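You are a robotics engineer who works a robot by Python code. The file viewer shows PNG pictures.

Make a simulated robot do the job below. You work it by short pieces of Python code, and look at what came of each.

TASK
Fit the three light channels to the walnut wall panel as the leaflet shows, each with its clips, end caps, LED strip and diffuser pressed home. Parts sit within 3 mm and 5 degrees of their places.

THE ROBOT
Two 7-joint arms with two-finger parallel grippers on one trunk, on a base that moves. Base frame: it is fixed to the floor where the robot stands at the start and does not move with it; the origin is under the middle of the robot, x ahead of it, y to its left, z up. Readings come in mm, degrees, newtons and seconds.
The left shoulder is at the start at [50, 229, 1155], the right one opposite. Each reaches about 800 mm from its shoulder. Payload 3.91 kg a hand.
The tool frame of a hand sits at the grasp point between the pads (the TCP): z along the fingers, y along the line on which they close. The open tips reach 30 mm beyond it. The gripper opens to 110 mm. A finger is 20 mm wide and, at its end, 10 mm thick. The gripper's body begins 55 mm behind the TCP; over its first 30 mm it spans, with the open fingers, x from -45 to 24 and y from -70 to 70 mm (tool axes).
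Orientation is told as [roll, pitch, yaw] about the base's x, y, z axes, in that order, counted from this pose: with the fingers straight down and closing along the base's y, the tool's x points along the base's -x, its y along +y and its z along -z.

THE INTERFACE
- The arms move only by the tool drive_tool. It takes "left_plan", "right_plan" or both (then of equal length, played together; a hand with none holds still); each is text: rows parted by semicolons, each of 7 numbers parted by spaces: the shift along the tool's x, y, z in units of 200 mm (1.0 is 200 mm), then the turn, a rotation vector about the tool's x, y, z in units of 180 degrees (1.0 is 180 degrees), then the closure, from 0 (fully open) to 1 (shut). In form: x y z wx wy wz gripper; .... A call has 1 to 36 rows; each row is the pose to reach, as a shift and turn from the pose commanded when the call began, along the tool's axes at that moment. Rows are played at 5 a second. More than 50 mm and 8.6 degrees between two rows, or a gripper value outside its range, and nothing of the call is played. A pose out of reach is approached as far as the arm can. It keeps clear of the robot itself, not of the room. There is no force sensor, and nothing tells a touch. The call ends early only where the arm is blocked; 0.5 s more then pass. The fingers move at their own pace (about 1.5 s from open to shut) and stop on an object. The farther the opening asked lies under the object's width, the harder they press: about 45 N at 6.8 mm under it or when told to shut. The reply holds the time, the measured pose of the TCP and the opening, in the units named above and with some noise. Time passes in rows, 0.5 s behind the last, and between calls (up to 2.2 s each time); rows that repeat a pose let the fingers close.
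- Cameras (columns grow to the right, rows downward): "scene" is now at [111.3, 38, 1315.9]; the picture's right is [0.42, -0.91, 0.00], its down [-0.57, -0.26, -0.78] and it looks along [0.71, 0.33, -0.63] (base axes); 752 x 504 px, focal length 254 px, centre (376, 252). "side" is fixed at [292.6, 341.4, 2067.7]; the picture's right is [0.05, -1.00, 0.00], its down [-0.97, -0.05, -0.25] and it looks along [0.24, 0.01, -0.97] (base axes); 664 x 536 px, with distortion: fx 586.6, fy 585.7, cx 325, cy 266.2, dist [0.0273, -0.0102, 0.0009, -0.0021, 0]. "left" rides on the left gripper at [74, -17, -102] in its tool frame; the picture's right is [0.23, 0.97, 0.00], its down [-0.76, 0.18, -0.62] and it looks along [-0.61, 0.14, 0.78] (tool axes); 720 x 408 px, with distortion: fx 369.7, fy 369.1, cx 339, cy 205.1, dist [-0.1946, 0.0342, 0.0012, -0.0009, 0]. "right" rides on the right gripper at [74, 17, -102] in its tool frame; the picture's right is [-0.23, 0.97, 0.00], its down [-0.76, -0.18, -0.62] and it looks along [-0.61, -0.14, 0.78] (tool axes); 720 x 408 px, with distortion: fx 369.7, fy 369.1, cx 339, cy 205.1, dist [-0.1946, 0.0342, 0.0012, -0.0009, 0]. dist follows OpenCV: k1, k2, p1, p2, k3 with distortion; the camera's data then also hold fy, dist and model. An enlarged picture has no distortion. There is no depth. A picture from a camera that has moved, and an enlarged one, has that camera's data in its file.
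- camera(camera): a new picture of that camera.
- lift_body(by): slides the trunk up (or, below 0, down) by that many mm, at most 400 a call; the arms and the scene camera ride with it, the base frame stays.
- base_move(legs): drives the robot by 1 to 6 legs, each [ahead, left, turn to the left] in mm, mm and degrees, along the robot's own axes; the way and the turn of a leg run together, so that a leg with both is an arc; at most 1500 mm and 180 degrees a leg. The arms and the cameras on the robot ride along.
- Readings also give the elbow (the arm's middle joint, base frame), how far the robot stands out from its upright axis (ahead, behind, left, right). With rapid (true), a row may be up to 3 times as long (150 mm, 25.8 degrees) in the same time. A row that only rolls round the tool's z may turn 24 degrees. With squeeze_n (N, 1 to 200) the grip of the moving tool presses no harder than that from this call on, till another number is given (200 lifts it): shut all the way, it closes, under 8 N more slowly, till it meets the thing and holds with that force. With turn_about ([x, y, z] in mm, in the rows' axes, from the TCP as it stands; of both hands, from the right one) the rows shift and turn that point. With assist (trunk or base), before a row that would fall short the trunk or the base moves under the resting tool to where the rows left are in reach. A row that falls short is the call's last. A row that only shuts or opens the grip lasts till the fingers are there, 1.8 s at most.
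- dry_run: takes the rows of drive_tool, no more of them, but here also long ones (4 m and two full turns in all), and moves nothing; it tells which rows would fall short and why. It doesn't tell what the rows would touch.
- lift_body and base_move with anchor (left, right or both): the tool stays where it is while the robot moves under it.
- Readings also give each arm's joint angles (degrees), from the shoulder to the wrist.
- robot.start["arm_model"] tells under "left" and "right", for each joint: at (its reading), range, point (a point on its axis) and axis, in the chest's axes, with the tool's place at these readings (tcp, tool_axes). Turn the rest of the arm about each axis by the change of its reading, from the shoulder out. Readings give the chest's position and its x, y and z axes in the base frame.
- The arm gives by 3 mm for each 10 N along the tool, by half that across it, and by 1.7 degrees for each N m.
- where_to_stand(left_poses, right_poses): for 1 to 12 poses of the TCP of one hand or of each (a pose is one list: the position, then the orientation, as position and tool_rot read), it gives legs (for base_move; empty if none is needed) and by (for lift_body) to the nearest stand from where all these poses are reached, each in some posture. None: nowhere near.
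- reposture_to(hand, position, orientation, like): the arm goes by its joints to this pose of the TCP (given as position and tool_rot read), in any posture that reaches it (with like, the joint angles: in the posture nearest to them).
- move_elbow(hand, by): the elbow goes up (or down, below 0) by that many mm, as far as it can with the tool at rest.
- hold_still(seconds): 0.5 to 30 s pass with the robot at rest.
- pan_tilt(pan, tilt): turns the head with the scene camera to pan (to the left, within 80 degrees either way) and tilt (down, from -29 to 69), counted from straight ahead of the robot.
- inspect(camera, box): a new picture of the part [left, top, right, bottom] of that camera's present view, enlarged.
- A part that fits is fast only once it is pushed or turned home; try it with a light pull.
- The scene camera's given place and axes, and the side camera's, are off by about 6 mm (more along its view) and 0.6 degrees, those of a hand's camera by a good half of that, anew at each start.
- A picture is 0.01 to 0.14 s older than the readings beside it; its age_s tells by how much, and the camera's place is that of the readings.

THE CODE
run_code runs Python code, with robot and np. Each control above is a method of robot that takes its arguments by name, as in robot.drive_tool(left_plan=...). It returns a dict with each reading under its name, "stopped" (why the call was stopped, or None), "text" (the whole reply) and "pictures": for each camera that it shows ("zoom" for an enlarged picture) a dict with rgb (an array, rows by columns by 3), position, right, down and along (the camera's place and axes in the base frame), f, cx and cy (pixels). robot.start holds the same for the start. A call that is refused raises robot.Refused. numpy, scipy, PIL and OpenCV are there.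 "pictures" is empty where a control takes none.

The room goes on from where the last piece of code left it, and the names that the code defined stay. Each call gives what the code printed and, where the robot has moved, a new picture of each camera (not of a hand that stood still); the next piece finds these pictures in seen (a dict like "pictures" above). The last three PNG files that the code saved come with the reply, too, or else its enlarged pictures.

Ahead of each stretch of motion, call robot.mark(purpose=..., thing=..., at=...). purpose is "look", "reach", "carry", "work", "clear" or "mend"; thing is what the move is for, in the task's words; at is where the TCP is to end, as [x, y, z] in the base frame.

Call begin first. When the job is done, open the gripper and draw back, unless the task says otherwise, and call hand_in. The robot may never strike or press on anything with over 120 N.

Request:
begin()

```text
The code runs in /workdir/runs/start0.
time_s: 0.0
left_position: [283.1, 365.8, 1127.6]
left_tool_rot: [0.0, -0.1, 0.0]
left_finger_gap: 109.8
left_joint angles: [21.1, 114.1, 1.3, 125.5, 122.1, -95.0, 32.7]
left_elbow: [23.5, 511.4, 1278.7]
right_position: [348.8, 51.5, 1187.0]
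right_tool_rot: [0.1, 0.0, 0.0]
right_finger_gap: 110.2
right_joint angles: [105.8, 1.8, -65.6, 88.3, -73.4, 114.4, -86.4]
right_elbow: [346.6, -218.7, 1247.7]
trunk travel left (down, up): [-375.0, 128.0]
robot x, y, heading: [-1.5, 2.1, 0.1]
stands out: [410.0, 295.0, 585.0, 295.0]
chest position: [0.4, -0.1, 1154.6]
chest axes: [[1.0, 0.0, 0.0], [0.0, 1.0, 0.0], [0.0, 0.0, 1.0]]
head pan, tilt: [24.9, 38.7]
at 0 s; pictures: scene, right, left, side
```

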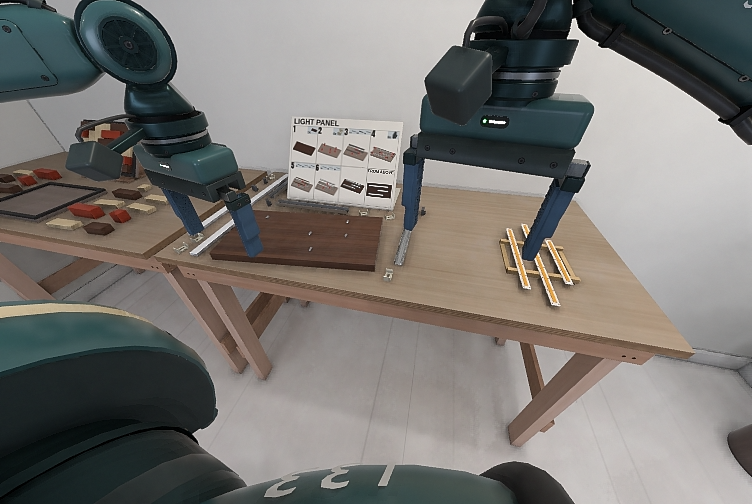

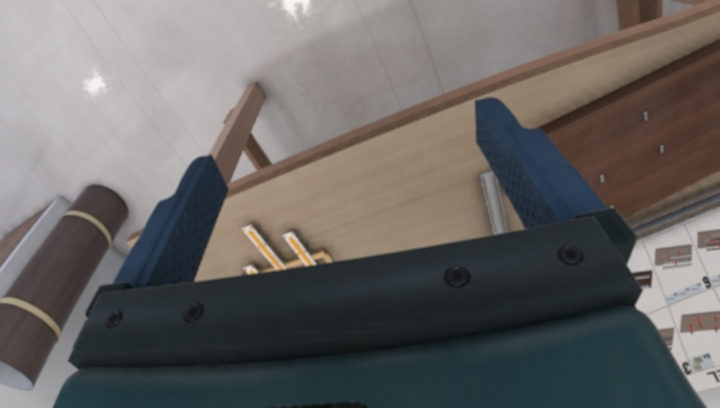

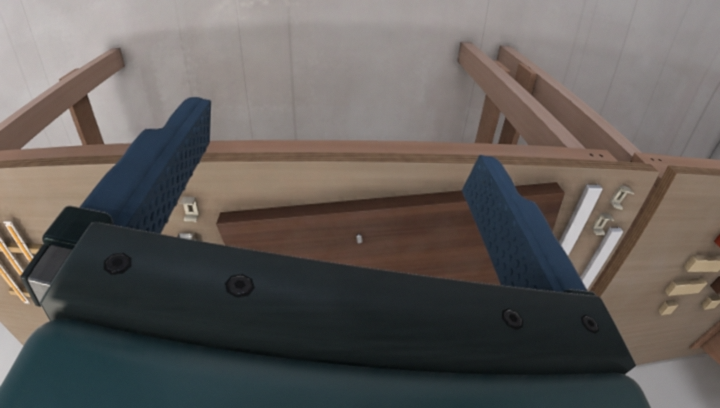

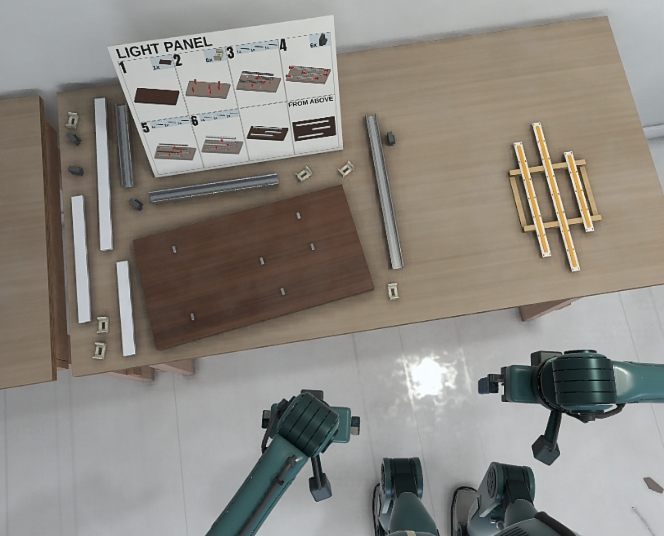

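```python
import json
from PIL import Image
print({k:v for k,v in robot.start.items() if k not in('pictures',)})
def save(p,name,scale=1):
    im=Image.fromarray(p['rgb'])
    if scale!=1: im=im.resize((int(im.width*scale),int(im.height*scale)),Image.LANCZOS)
    im.save(name)
r=robot.inspect(camera='side',box=[100,10,350,185])
p=r['pictures']['zoom'];print({k:v for k,v in p.items() if k!='rgb'},p['rgb'].shape); print(r['text'])
save(p,'a.png')
r=robot.inspect(camera='scene',box=[280,110,410,215])
p=r['pictures']['zoom'];save(p,'b.png')
```

```text
{'stopped': None, 'text': 'time_s: 0.0\nleft_position: [283.1, 365.8, 1127.6]\nleft_tool_rot: [0.0, -0.1, 0.0]\nleft_finger_gap: 109.8\nleft_joint angles: [21.1, 114.1, 1.3, 125.5, 122.1, -95.0, 32.7]\nleft_elbow: [23.5, 511.4, 1278.7]\nright_position: [348.8, 51.5, 1187.0]\nright_tool_rot: [0.1, 0.0, 0.0]\nright_finger_gap: 110.2\nright_joint angles: [105.8, 1.8, -65.6, 88.3, -73.4, 114.4, -86.4]\nright_elbow: [346.6, -218.7, 1247.7]\ntrunk travel left (down, up): [-375.0, 128.0]\nrobot x, y, heading: [-1.5, 2.1, 0.1]\nstands out: [410.0, 295.0, 585.0, 295.0]\nchest position: [0.4, -0.1, 1154.6]\nchest axes: [[1.0, 0.0, 0.0], [0.0, 1.0, 0.0], [0.0, 0.0, 1.0]]\nhead pan, tilt: [24.9, 38.7]', 'time_s': 0.0, 'left_position': [283.1, 365.8, 1127.6], 'left_tool_rot': [0.0, -0.1, 0.0], 'left_finger_gap': 109.8, 'left_joint angles': [21.1, 114.1, 1.3, 125.5, 122.1, -95.0, 32.7], 'left_elbow': [23.5, 511.4, 1278.7], 'right_position': [348.8, 51.5, 1187.0], 'right_tool_rot': [0.1, 0.0, 0.0], 'right_finger_gap': 110.2, 'right_joint angles': [105.8, 1.8, -65.6, 88.3, -73.4, 114.4, -86.4], 'right_elbow': [346.6, -218.7, 1247.7], 'trunk travel left (down, up)': [-375.0, 128.0], 'robot x, y, heading': [-1.5, 2.1, 0.1], 'stands out': [410.0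, 295.0, 585.0, 295.0], 'chest position': [0.4, -0.1, 1154.6], 'chest axes': [[1.0, 0.0, 0.0], [0.0, 1.0, 0.0], [0.0, 0.0, 1.0]], 'head pan, tilt': [24.9, 38.7], 'arm_model': {'left': {'at': [21.12, 114.07, 1.33, 125.5, 122.1, -95.02, 32.74], 'range': [[-66.0, 170.0], [-23.0, 147.0], [-147.0, 147.0], [2.0, 144.0], [-164.0, 164.0], [-115.0, 115.0], [-172.0, 172.0]], 'point': [[50.0, 164.6, 0.0], [50.0, 229.0, 0.0], [36.3, 313.9, 35.4], [22.9, 511.9, 125.6], [111.8, 475.0, 144.6], [282.8, 365.2, 162.6], [282.9, 365.3, 107.6]], 'axis': [[0.0, -1.0, 0.0], [0.9329, 0.0, 0.3602], [0.1469, -0.913, -0.3805], [0.3504, 0.4078, -0.8432], [-0.8383, 0.5379, -0.0883], [-0.54, -0.8417, -0.0013], [-0.0014, -0.0007, 1.0]], 'slides': [False, False, False, False, False, False, False], 'tcp': [283.1, 365.3, -27.4], 'tool_axes': [[-1.0, -0.001, -0.0014], [-0.001, 1.0, 0.0007], [0.0014, 0.0007, -1.0]]}, 'right': {'at': [105.81, 1.79, -65.63, 88.31, -73.39, 114.37, -86.43], 'range': [[-66.0, 170.0], [-23.0, 147.0], [-147.0, 147.0], [2.0, 144.0], [-164.0, 164.0], [-115.0, 115.0], [-172.0, 172.0]], 'point': [[50.0, -164.6, 0.0], [50.0, -229.0, 0.0], [139.4, -231.9, 25.3], [346.4, -220.5, 92.5], [360.3, -134.4, 137.3], [348.7, 51.1, 221.5], [348.7, 51.1, 166.5]], 'axis': [[0.0, -1.0, 0.0], [0.2725, 0.0, -0.9622], [0.9617, -0.0313, 0.2723], [-0.2606, -0.4125, 0.8729], [-0.0566, 0.9091, 0.4127], [-0.9981, -0.0622, 0.0001], [-0.0001, 0.0, -1.0]], 'slides': [False, False, False, False, False, False, False], 'tcp': [348.7, 51.1, 31.5], 'tool_axes': [[-1.0, 0.0001, 0.0001], [0.0001, 1.0, 0.0], [-0.0001, 0.0, -1.0]]}}}
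{'position': array([ 292.6,  341.4, 2067.7]), 'right': array([ 0.0544, -0.9985,  0.    ]), 'down': array([-0.9681, -0.0527, -0.2451]), 'along': array([ 0.2448,  0.0133, -0.9695]), 'f': 1566.1, 'cx': 596.9, 'cy': 717.5, 'age_s': 0.047} (536, 664, 3)
2.67 times; it has an f, cx and cy of its own
at 0 s; pictures: a.png, b.png
```

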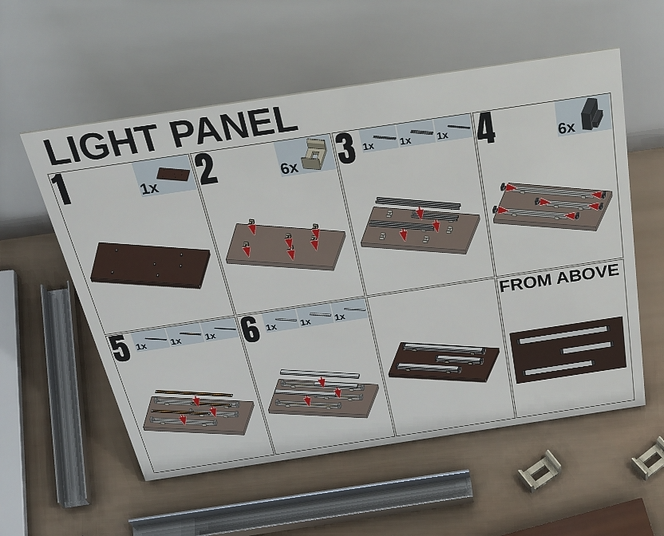

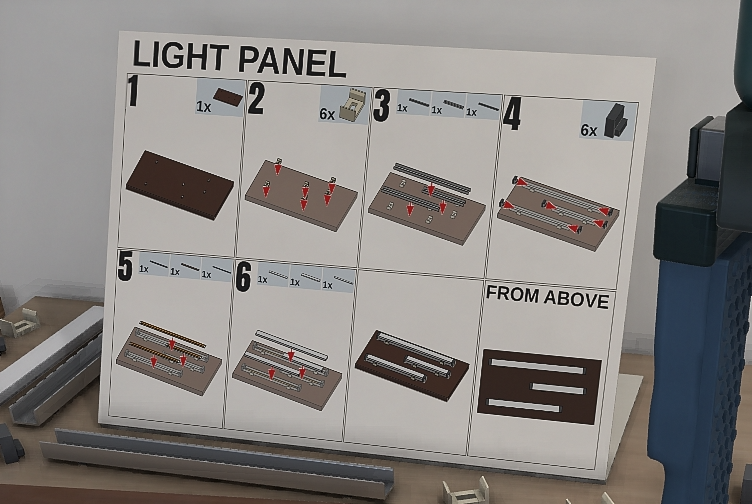

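```python
def zoom(cam,box,name=None):
    r=robot.inspect(camera=cam,box=box)
    p=r['pictures']['zoom']
    if name: save(p,name)
    return p
def mosaic(ps,name,cols=2):
    h=max(p['rgb'].shape[0] for p in ps); w=max(p['rgb'].shape[1] for p in ps)
    rows=(len(ps)+cols-1)//cols
    M=np.zeros((rows*h,cols*w,3),np.uint8)
    for i,p in enumerate(ps):
        a=p['rgb'];M[(i//cols)*h:(i//cols)*h+a.shape[0],(i%cols)*w:(i%cols)*w+a.shape[1]]=a
    Image.fromarray(M).save(name)
ps=[zoom('side',b) for b in ([115,55,225,125],[215,30,345,115],[135,105,255,180],[235,90,345,165])]
mosaic(ps,'a.png')
ps=[zoom('scene',b) for b in ([285,120,345,170],[340,122,405,172],[283,160,343,208],[340,162,403,210])]
mosaic(ps,'b.png')
```

```text
at 0 s; pictures: a.png, b.png
```

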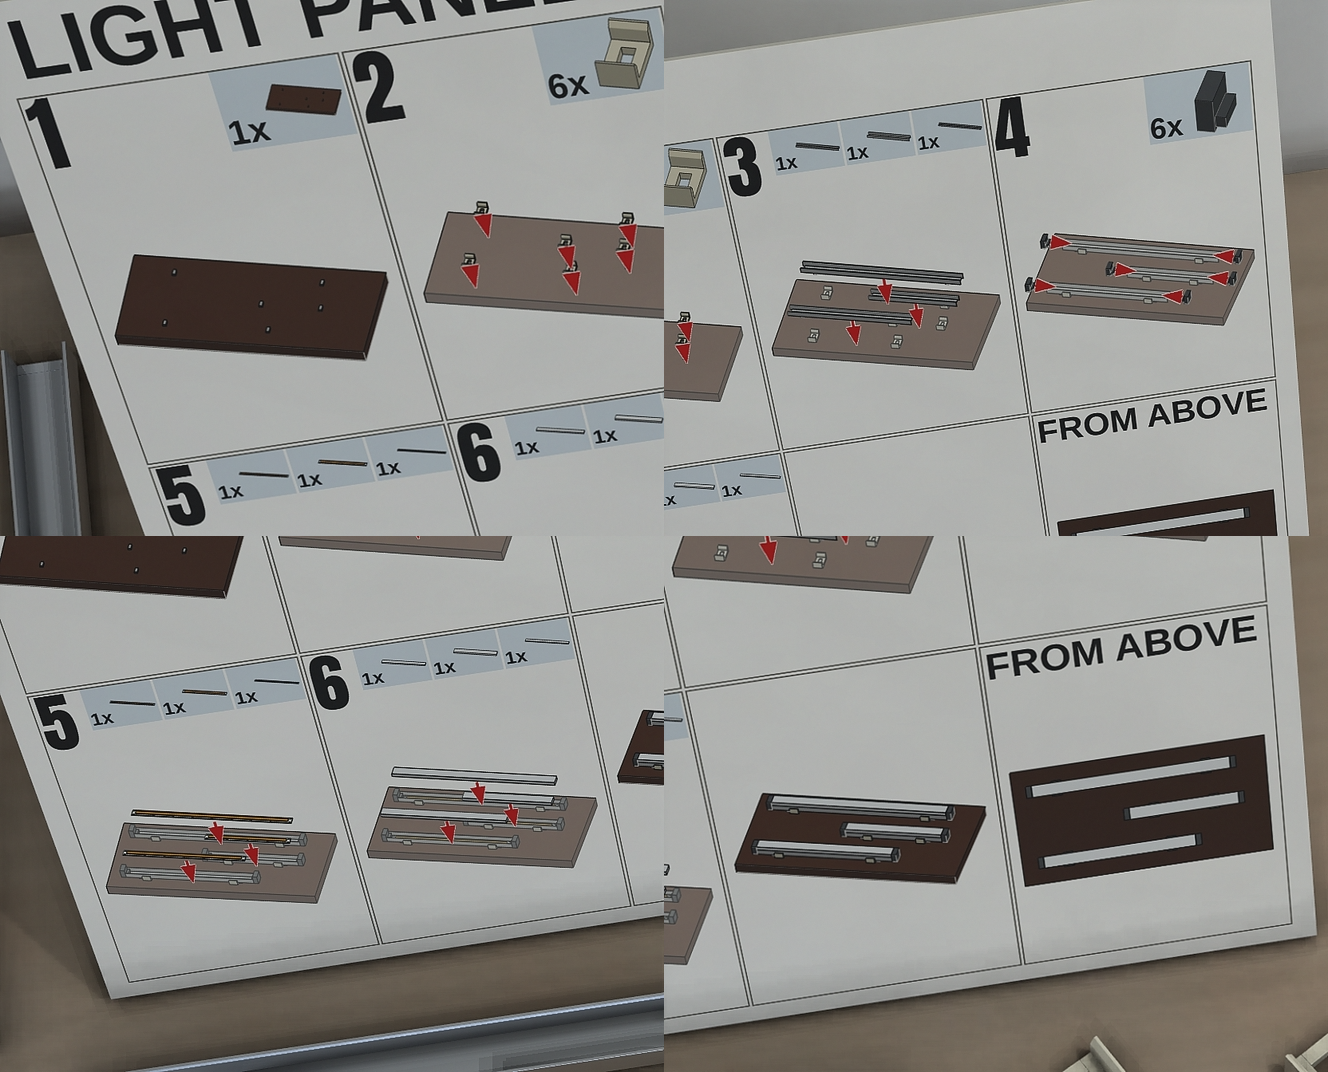

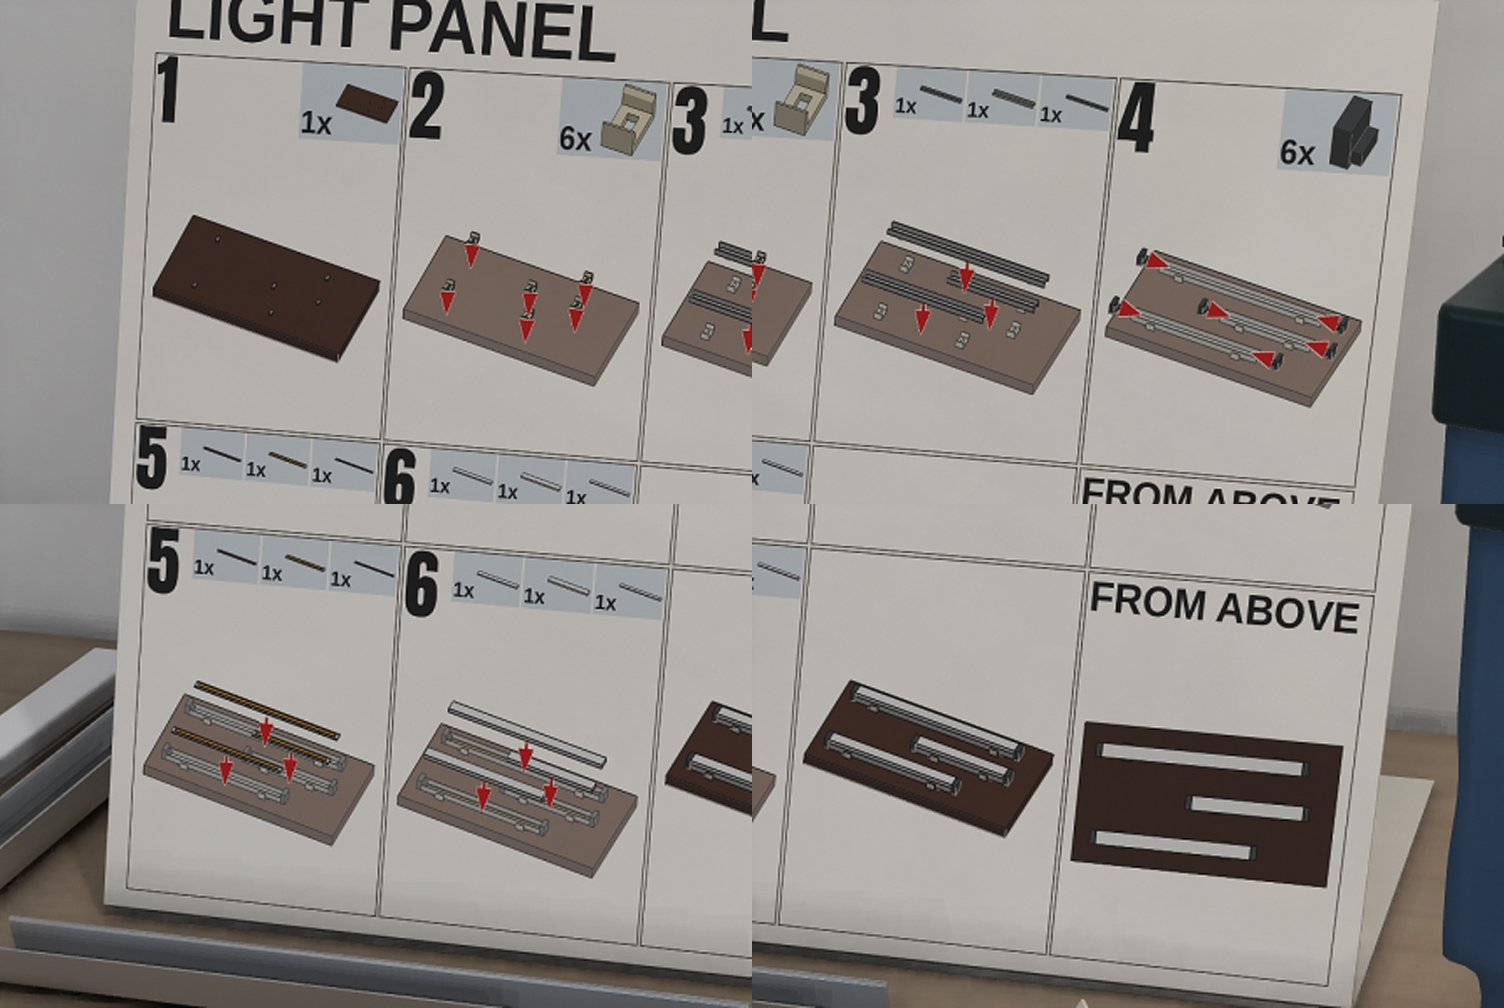

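```python
ps=[zoom('side',b) for b in ([50,85,160,195],[55,185,165,295],[55,280,165,380],[110,160,220,270])]
mosaic(ps,'a.png')
ps=[zoom('side',b) for b in ([260,140,370,230],[335,100,445,190],[335,220,445,310],[490,115,630,280])]
mosaic(ps,'b.png')
ps=[zoom('side',b) for b in ([120,170,390,360],)]
mosaic(ps,'c.png',1)
```

```text
at 0 s; pictures: a.png, b.png, c.png
```

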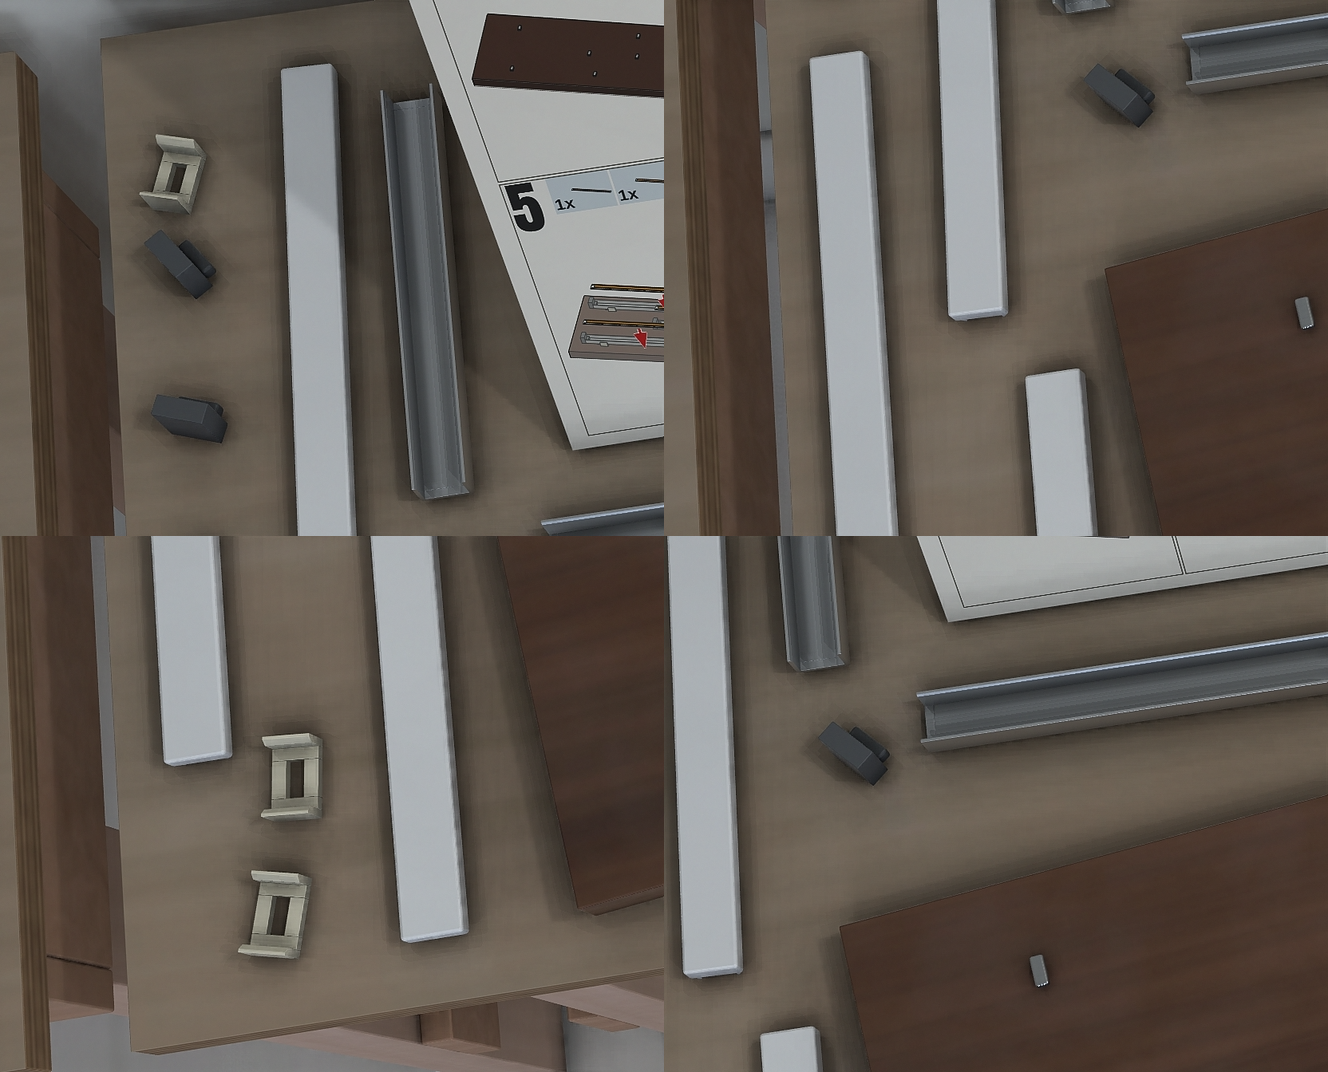

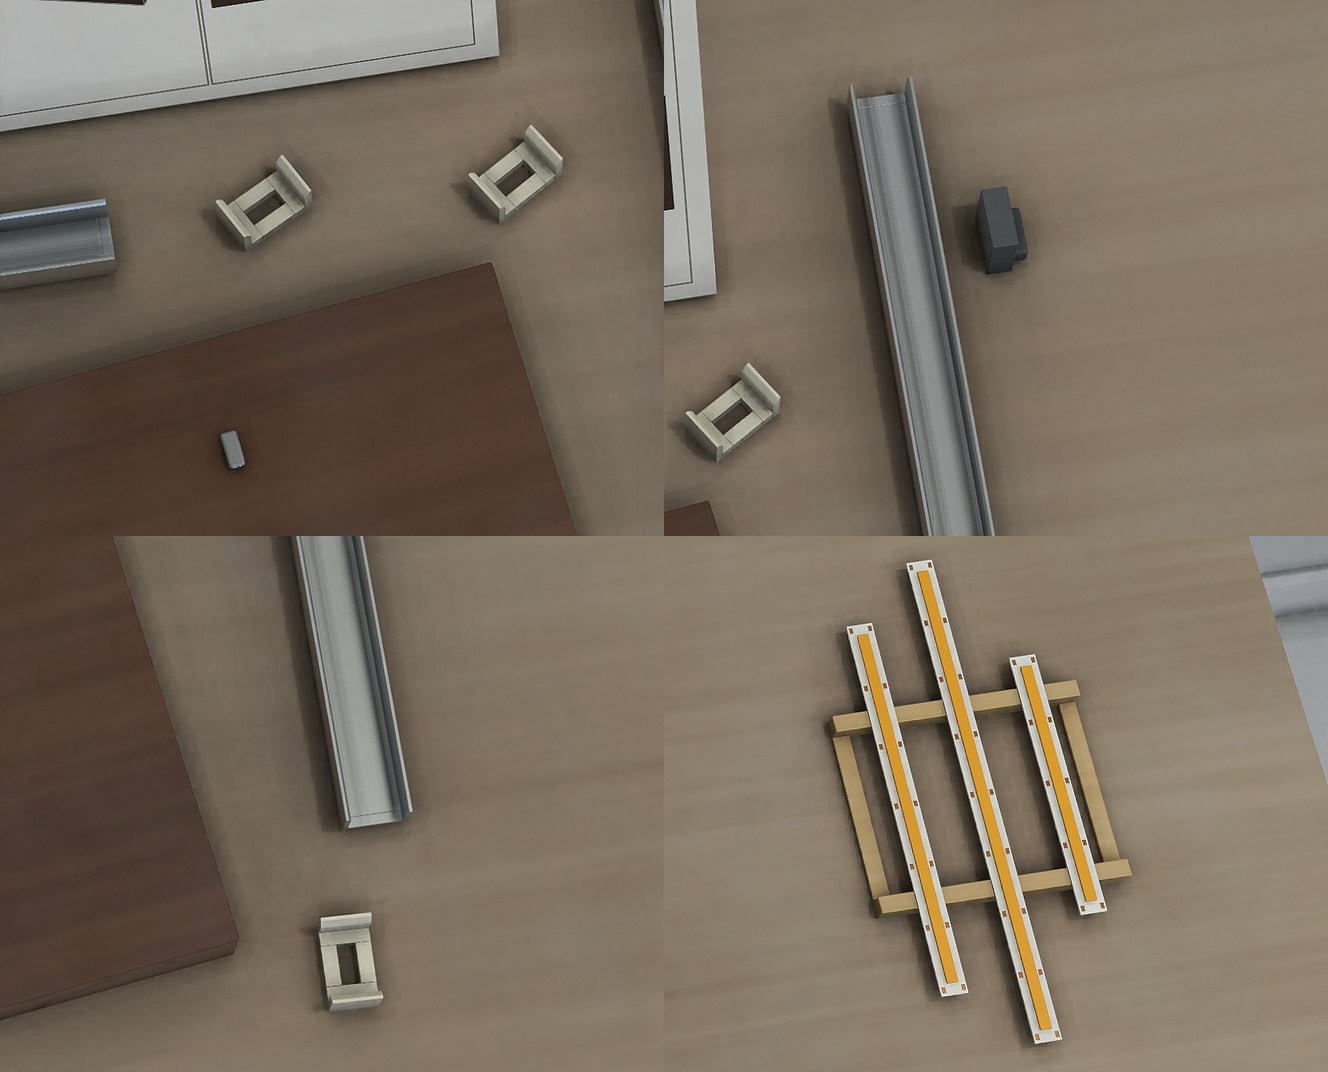

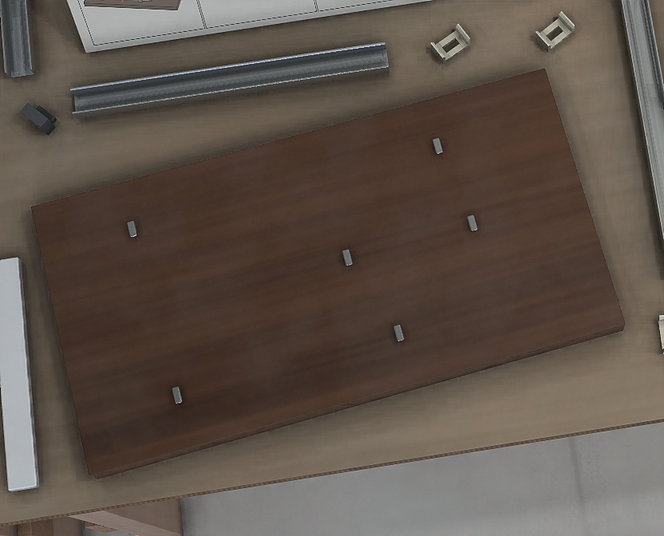

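```python
ps=[zoom('scene',b) for b in ([165,200,255,270],[225,160,315,225],[335,190,435,250],[360,225,440,290])]
mosaic(ps,'a.png')
ps=[zoom('side',b) for b in ([0,0,332,268],[332,0,664,268],[0,200,332,468],[332,200,664,468])]
mosaic(ps,'b.png')
ps=[zoom('scene',b) for b in ([490,215,600,315],[230,200,390,290])]
mosaic(ps,'c.png')
```

```text
at 0 s; pictures: a.png, b.png, c.png
```

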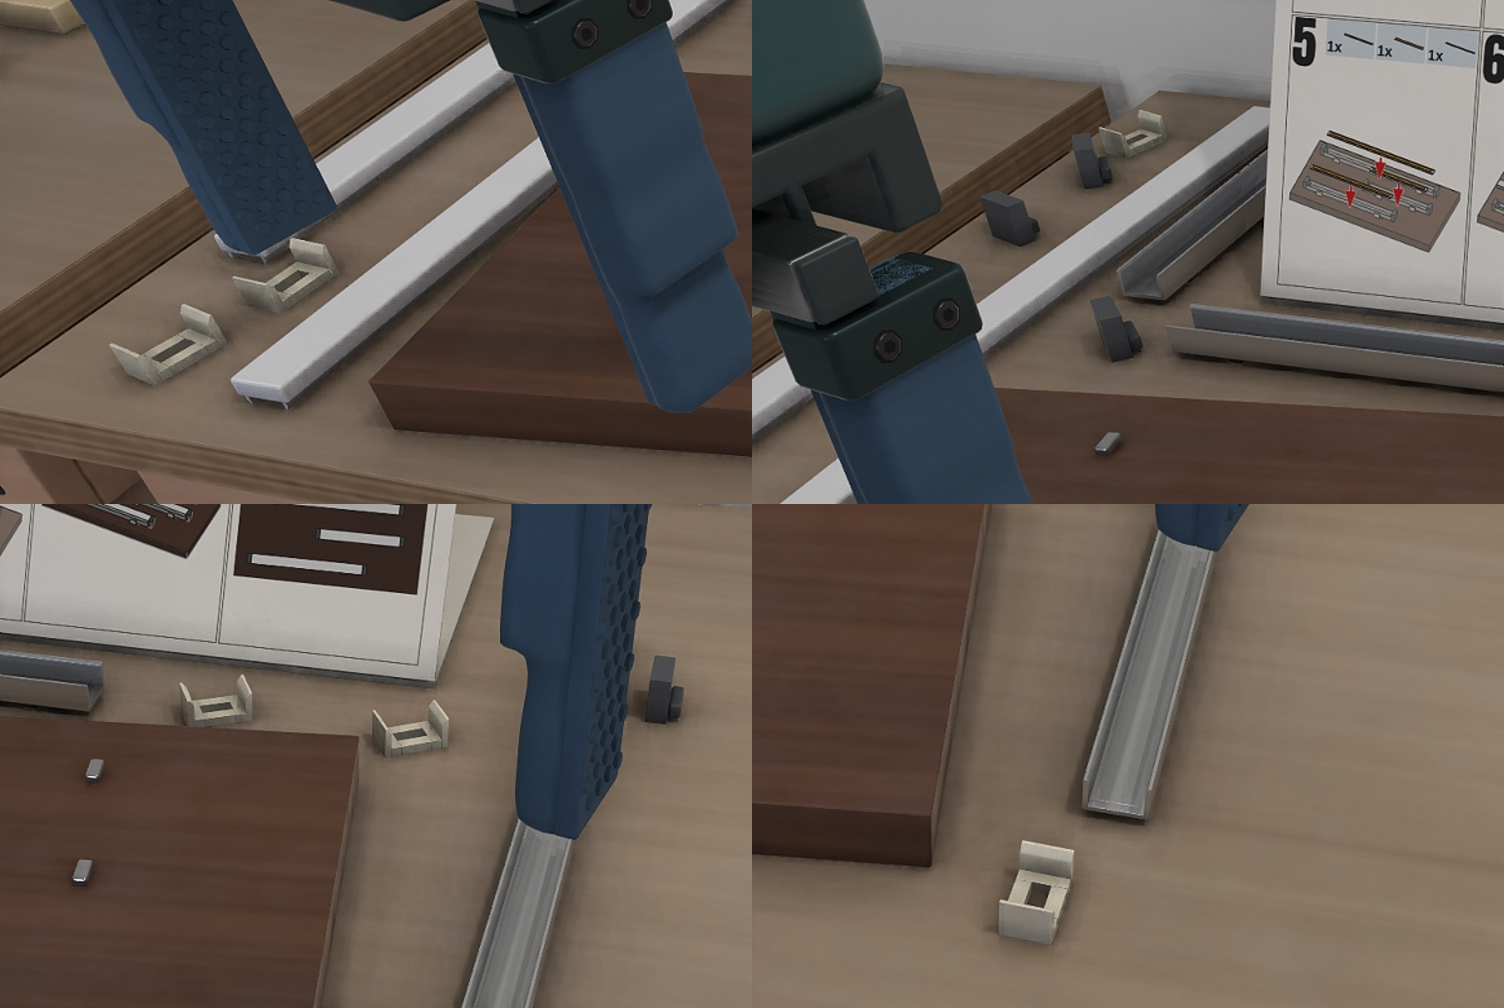

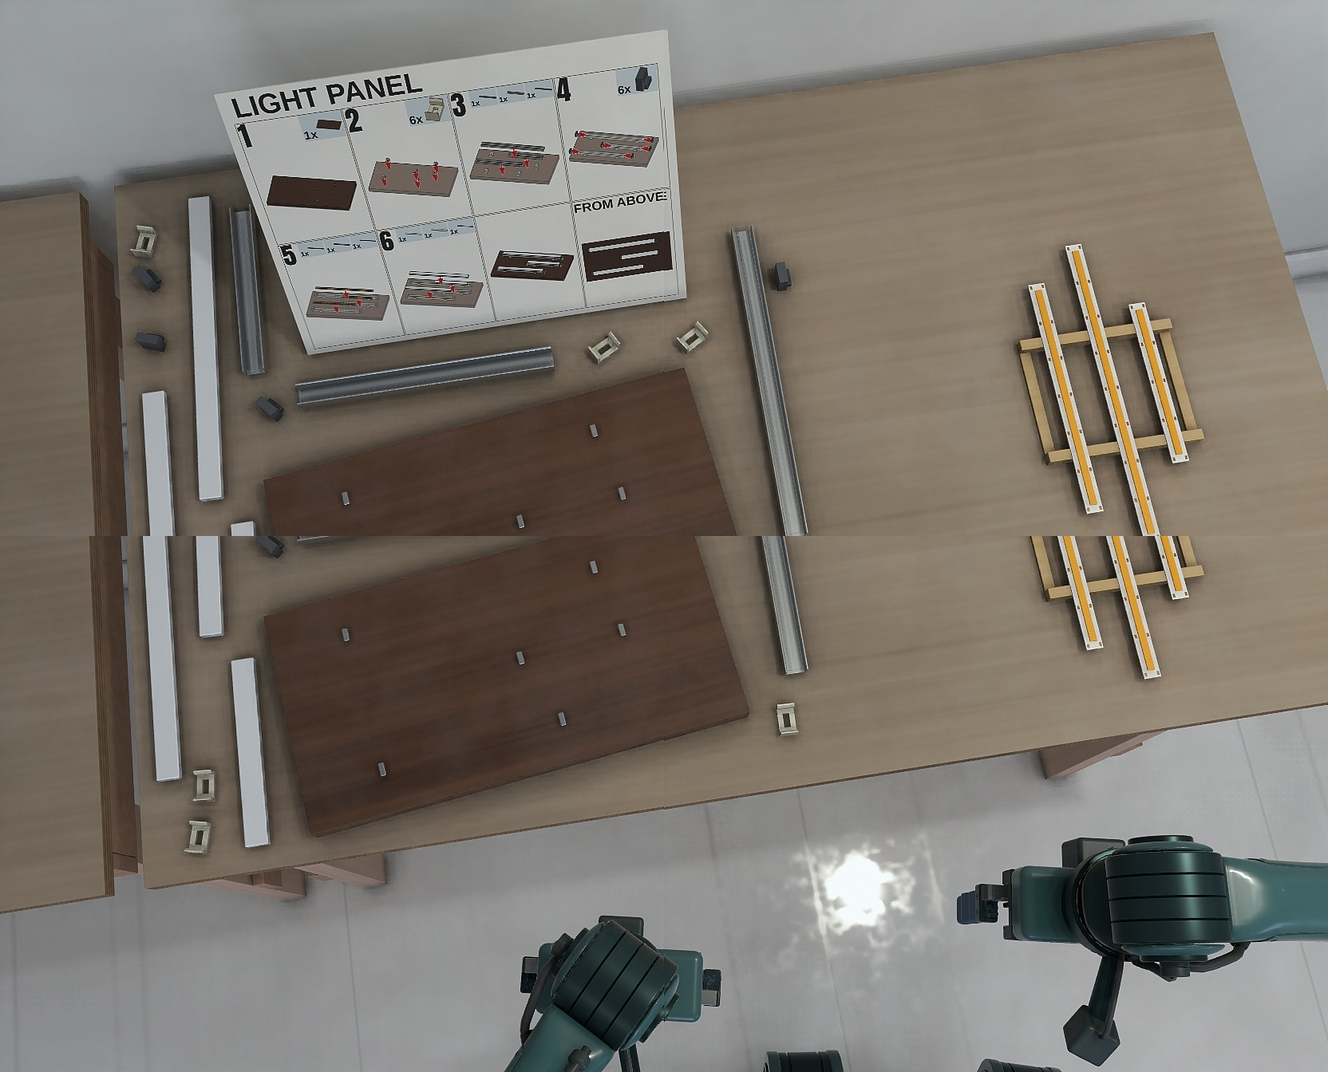

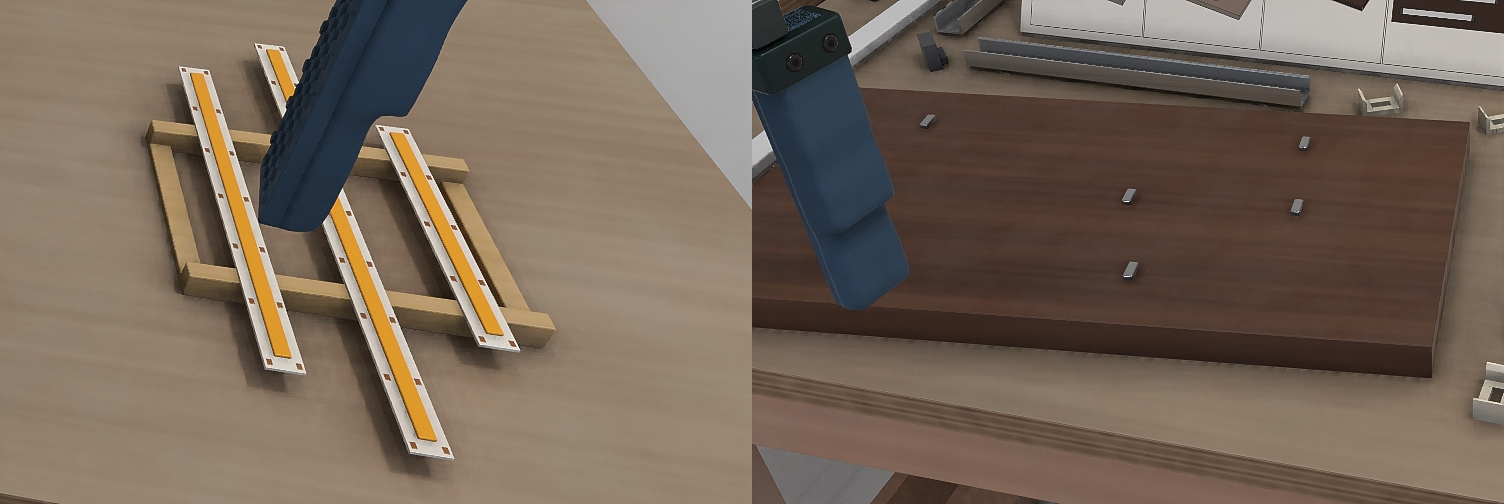

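```python
import cv2
from scipy.spatial.transform import Rotation as Rot
S0=robot.start['pictures']
for k,v in S0.items(): print(k,{a:b for a,b in v.items() if a!='rgb'})
def ray(p,u,v):
    f=p['f'];fy=p.get('fy',f)
    if p.get('dist') is not None:
        K=np.array([[f,0,p['cx']],[0,fy,p['cy']],[0,0,1.]])
        xy=cv2.undistortPointsIter(np.array([[[u,v]]],float),K,np.array(p['dist'],float),None,None,(3,100,1e-10))[0,0]
    else: xy=((u-p['cx'])/f,(v-p['cy'])/fy)
    d=np.array(p['along'])+xy[0]*np.array(p['right'])+xy[1]*np.array(p['down'])
    return np.array(p['position'],float),d/np.linalg.norm(d)
def onz(p,u,v,z):
    o,d=ray(p,u,v);return o+d*(z-o[2])/d[2]
def proj(p,X):
    X=np.atleast_2d(np.array(X,float))-np.array(p['position'])
    c=np.stack([X@np.array(p['right']),X@np.array(p['down']),X@np.array(p['along'])],1)
    f=p['f'];fy=p.get('fy',f)
    x=c[:,0]/c[:,2];y=c[:,1]/c[:,2]
    if p.get('dist') is not None:
        k1,k2,p1,p2,k3=p['dist'];r2=x*x+y*y;g=1+k1*r2+k2*r2**2+k3*r2**3
        x,y=x*g+2*p1*x*y+p2*(r2+2*x*x),y*g+p1*(r2+2*y*y)+2*p2*x*y
    return np.stack([f*x+p['cx'],fy*y+p['cy']],1)
def tri(rs):
    A=np.zeros((3,3));b=np.zeros(3)
    for o,d in rs:
        M=np.eye(3)-np.outer(d,d);A+=M;b+=M@o
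    X=np.linalg.solve(A,b)
    return X,[np.linalg.norm(np.cross(X-o,d)) for o,d in rs]
pA=zoom('side',[120,170,390,360]);pB=zoom('scene',[230,200,390,290])
np.set_printoptions(precision=1,suppress=True)
for a,b in [((132,229),(175,121)),((437,146),(552,143)),((347.5,257.5),(376.5,196)),((472.5,223),(545,206)),((398.5,332.5),(378,269)),((545,69),(717,122)),((624,325),(680,347))]:
    print(tri([ray(pA,*a),ray(pB,*b)]))
```

```text
scene {'position': array([ 111.3,   38. , 1315.9]), 'right': array([ 0.4211, -0.907 ,  0.    ]), 'down': array([-0.5672, -0.2633, -0.7804]), 'along': array([ 0.7078,  0.3286, -0.6253]), 'f': 254.4, 'cx': 376.0, 'cy': 252.0, 'age_s': 0.023}
right {'position': array([ 273.8,   68.7, 1286.3]), 'right': array([ 0.227 ,  0.9739, -0.    ]), 'down': array([ 0.7608, -0.1774,  0.6243]), 'along': array([ 0.6079, -0.1418, -0.7812]), 'f': 369.7, 'cx': 339.0, 'cy': 205.1, 'fy': 369.1, 'dist': array([-0.1946,  0.0342,  0.0012, -0.0009,  0.    ]), 'model': 'radial', 'age_s': 0.026}
left {'position': array([ 210. ,  348.7, 1228.8]), 'right': array([-0.2282,  0.9736, -0.0014]), 'down': array([0.7608, 0.1792, 0.6239]), 'along': array([ 0.6076,  0.1413, -0.7815]), 'f': 369.7, 'cx': 339.0, 'cy': 205.1, 'fy': 369.1, 'dist': array([-0.1946,  0.0342,  0.0012, -0.0009,  0.    ]), 'model': 'radial', 'age_s': 0.024}
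side {'position': array([ 292.6,  341.4, 2067.7]), 'right': array([ 0.0544, -0.9985,  0.    ]), 'down': array([-0.9681, -0.0527, -0.2451]), 'along': array([ 0.2448,  0.0133, -0.9695]), 'f': 586.6, 'cx': 325.0, 'cy': 266.2, 'fy': 585.7, 'dist': array([ 0.0273, -0.0102,  0.0009, -0.0021,  0.    ]), 'model': 'radial', 'age_s': 0.047}
(array([616. , 672.7, 880.5]), [np.float64(4.686562511876593), np.float64(4.6865625118767165)])
(array([703.3, 418. , 880.3]), [np.float64(3.826707667507467), np.float64(3.8267076675076406)])
(array([599.9, 487.6, 880.7]), [np.float64(3.7386228480350034), np.float64(3.7386228480351864)])
(array([635.4, 383.5, 881.2]), [np.float64(3.4529757404126626), np.float64(3.452975740412388)])
(array([537.2, 439.9, 881.5]), [np.float64(3.457391114023209), np.float64(3.4573911140233284)])
(array([779.9, 328.1, 878.1]), [np.float64(3.415284122102184), np.float64(3.415284122102221)])
(array([554.2, 251. , 877.2]), [np.float64(3.4255282799146345), np.float64(3.4255282799144444)])
at 0 s; pictures: 031_zoom.png, 032_zoom.png
```

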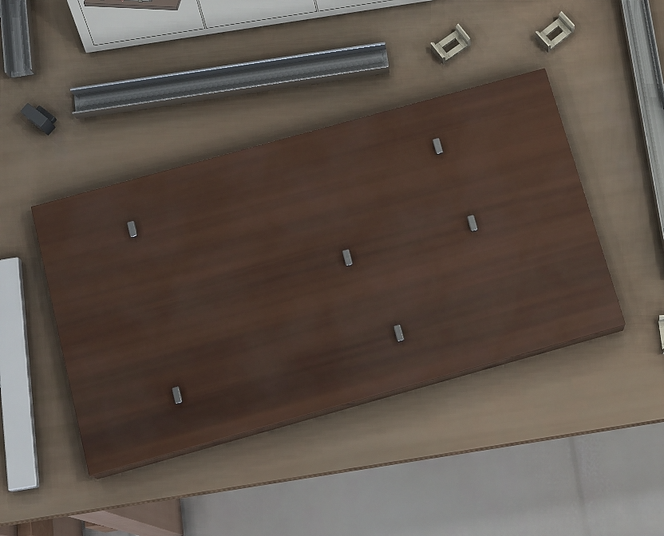

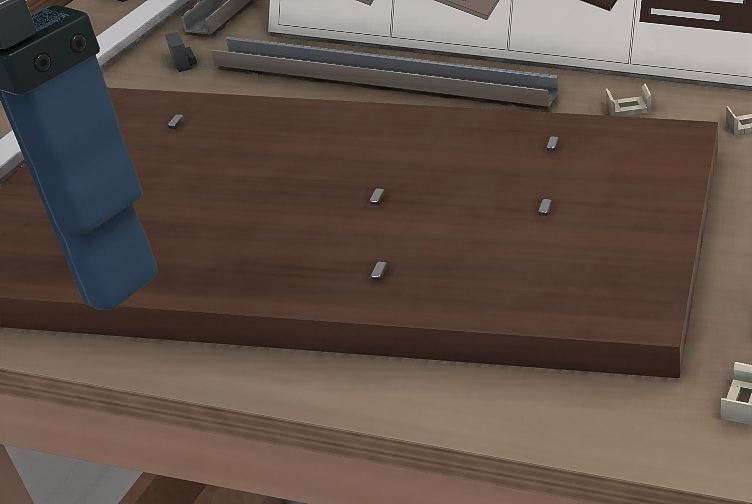

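```python
ps=S0['side']
items={'tableFL':(73,376),'tableBL':(58,92),'tableBR':(607,16),'tableFR~':(663,284),
'clipA':(72,121),'clipB':(102,325),'clipC':(99,351),'clipD':(303,174),'clipE':(346,169),'clipF':(393,291),
'cap1':(74,140),'cap2':(76,171),'cap3':(135,205),'cap4':(391,139),
'chS0':(120,106),'chS1':(127,187),'chM0':(149,197),'chM1':(277,179),'chL0':(371,115),'chL1':(398,268),
'dL0':(100,98),'dL1':(106,250),'dM0':(77,196),'dM1':(84,322),'dS0':(122,262),'dS1':(129,355),
'sM0':(518,142),'sM1':(547,256),'sL0':(537,123),'sL1':(576,271),'sS0':(568,152),'sS1':(590,231),'leafL':(154,177),'leafR':(343,149)}
for k,v in items.items(): print(k,onz(ps,*v,856))
print(tri([ray(ps,108,47),ray(S0['scene'],291.5,116.5)]))
print(tri([ray(ps,333.5,15),ray(S0['scene'],402.5,122)]))
print(tri([ray(ps,343,149),ray(S0['scene'],393,210)]))
print(tri([ray(ps,154,177),ray(S0['scene'],287.5,198.5)]))
print(tri([ray(ps,607,16),ray(S0['scene'],578,200)]))
ps=[zoom('side',b) for b in ([85,40,175,130],[300,0,400,100])]
mosaic(ps,'a.png')
ps=[zoom('scene',b) for b in ([255,150,315,210],[380,160,450,230])]
mosaic(ps,'b.png')
ps=[zoom('left',b) for b in ([520,130,720,330],[130,160,280,280])]+[zoom('right',b) for b in ([440,100,720,330],[200,180,360,300])]
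mosaic(ps,'c.png')
```

```text
tableFL [342.4 853.3 856. ]
tableBL [976.1 988.3 856. ]
tableBR [1247.5 -277.5  856. ]
tableFR~ [ 599.  -354.6  856. ]
clipA [905.7 945.5 856. ]
clipB [448.3 811.  856. ]
clipC [394.9 809.  856. ]
clipD [806.9 418.1 856. ]
clipE [824.  323.5 856. ]
clipF [552.4 211.9 856. ]
cap1 [859.5 933.9 856. ]
cap2 [785.7 917.9 856. ]
cap3 [713.8 778.6 856. ]
cap4 [902.3 225.5 856. ]
chS0 [949.4 843.5 856. ]
chS1 [754.5 801.5 856. ]
chM0 [733.9 750.7 856. ]
chM1 [791.8 474.8 856. ]
chL0 [959.5 272.6 856. ]
chL1 [603.1 202.6 856. ]
dL0 [966.7 891.4 856. ]
dL1 [609.  826.4 856. ]
dM0 [727.4 906.7 856. ]
dM1 [452.6 848.7 856. ]
dS0 [584.5 788.9 856. ]
dS1 [389.9 747.1 856. ]
sM0 [910.1 -59.6 856. ]
sM1 [ 647.  -114.5  856. ]
sL0 [ 959.4 -103.6  856. ]
sL1 [ 617.2 -174.4  856. ]
sS0 [ 891.5 -170.2  856. ]
sS1 [ 708.2 -208.9  856. ]
leafL [781.3 745.7 856. ]
leafR [872.  332.4 856. ]
(array([ 929.4,  769.3, 1117.3]), [np.float64(5.467695468311776), np.float64(5.467695468311971)])
(array([1018.7,  362. , 1117.6]), [np.float64(2.789136141328207), np.float64(2.78913614132815)])
(array([873.7, 328.7, 857.5]), [np.float64(4.3043149060816255), np.float64(4.304314906081767)])
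(array([787.1, 742. , 854.2]), [np.float64(6.614826803300856), np.float64(6.614826803300584)])
(array([1249.2, -286.4,  855.6]), [np.float64(7.859759151519384), np.float64(7.8597591515193965)])
at 0 s; pictures: a.png, b.png, c.png
```

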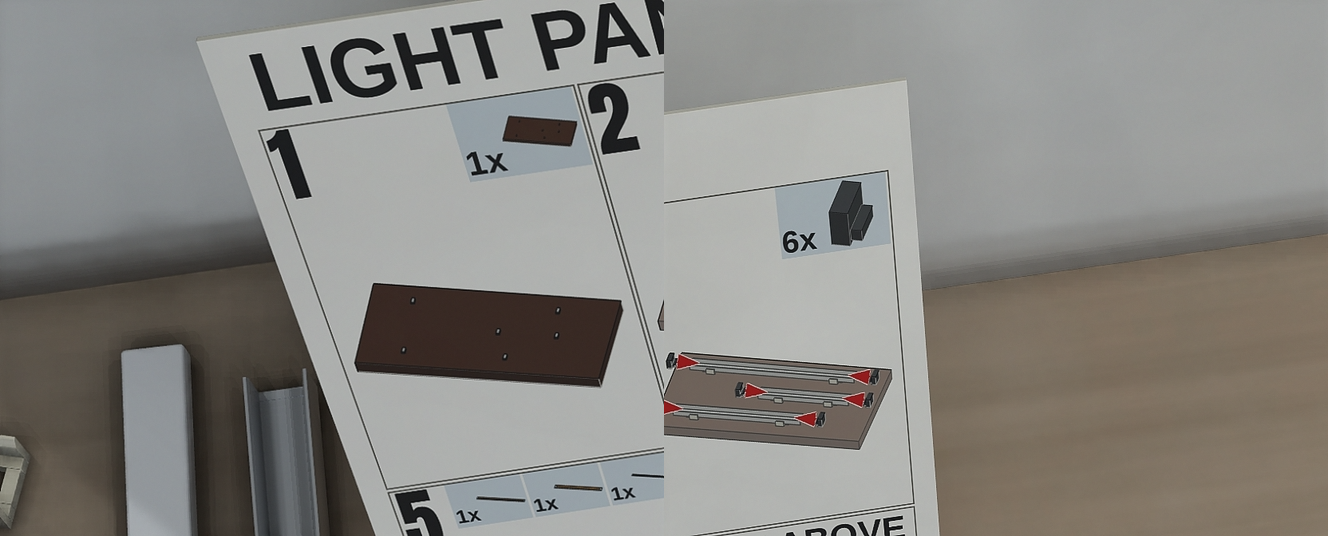

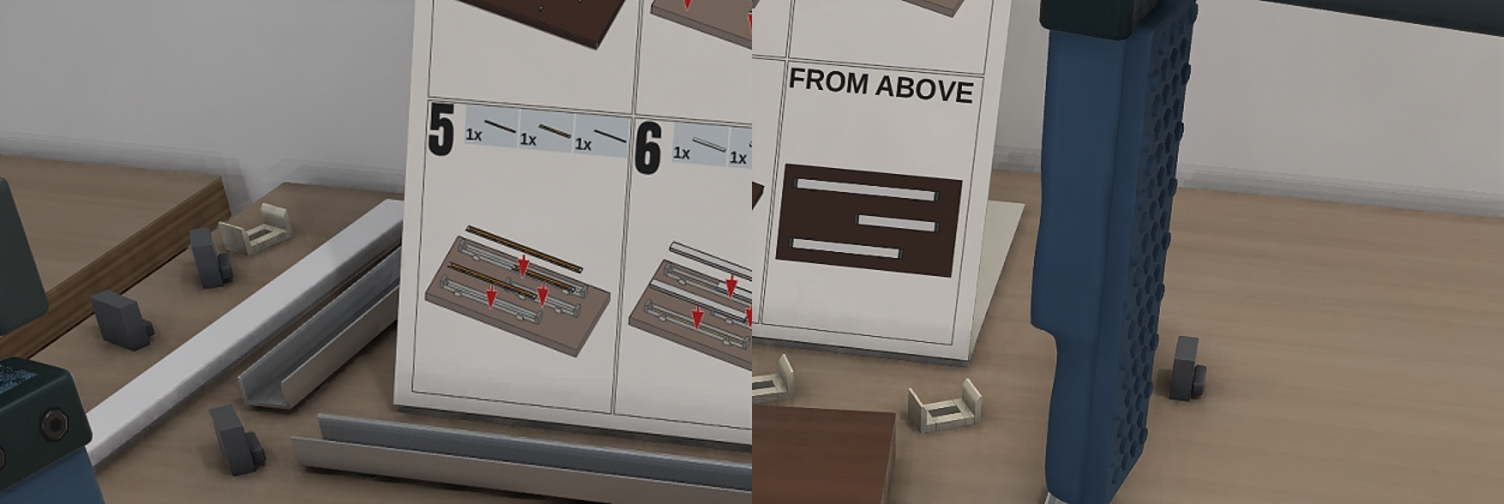

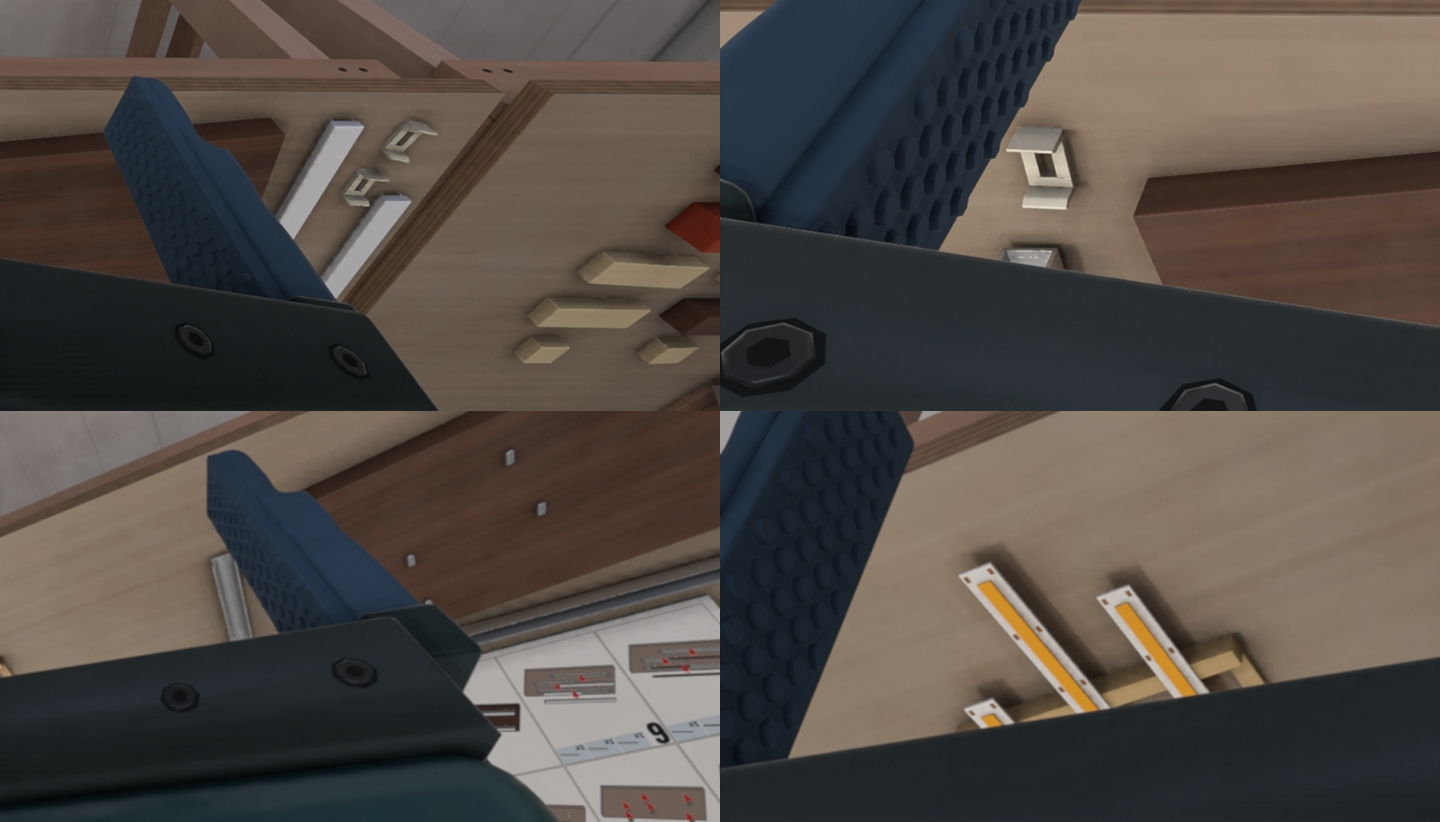

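```python
p=zoom('scene',[380,160,450,230])
print(onz(p,273,203,858),onz(p,218,360,856))
ps=[zoom('scene',b) for b in ([0,110,180,260],[400,170,580,290],[540,190,720,370],[380,240,560,360])]
mosaic(ps,'a.png')
ps=[zoom('side',b) for b in ([0,80,130,230],[0,230,130,400],[560,0,664,150],[560,150,664,310])]
mosaic(ps,'b.png')
```

```text
[1061.1  364.8  858. ] [879.9 326.3 856. ]
at 0 s; pictures: a.png, b.png
```

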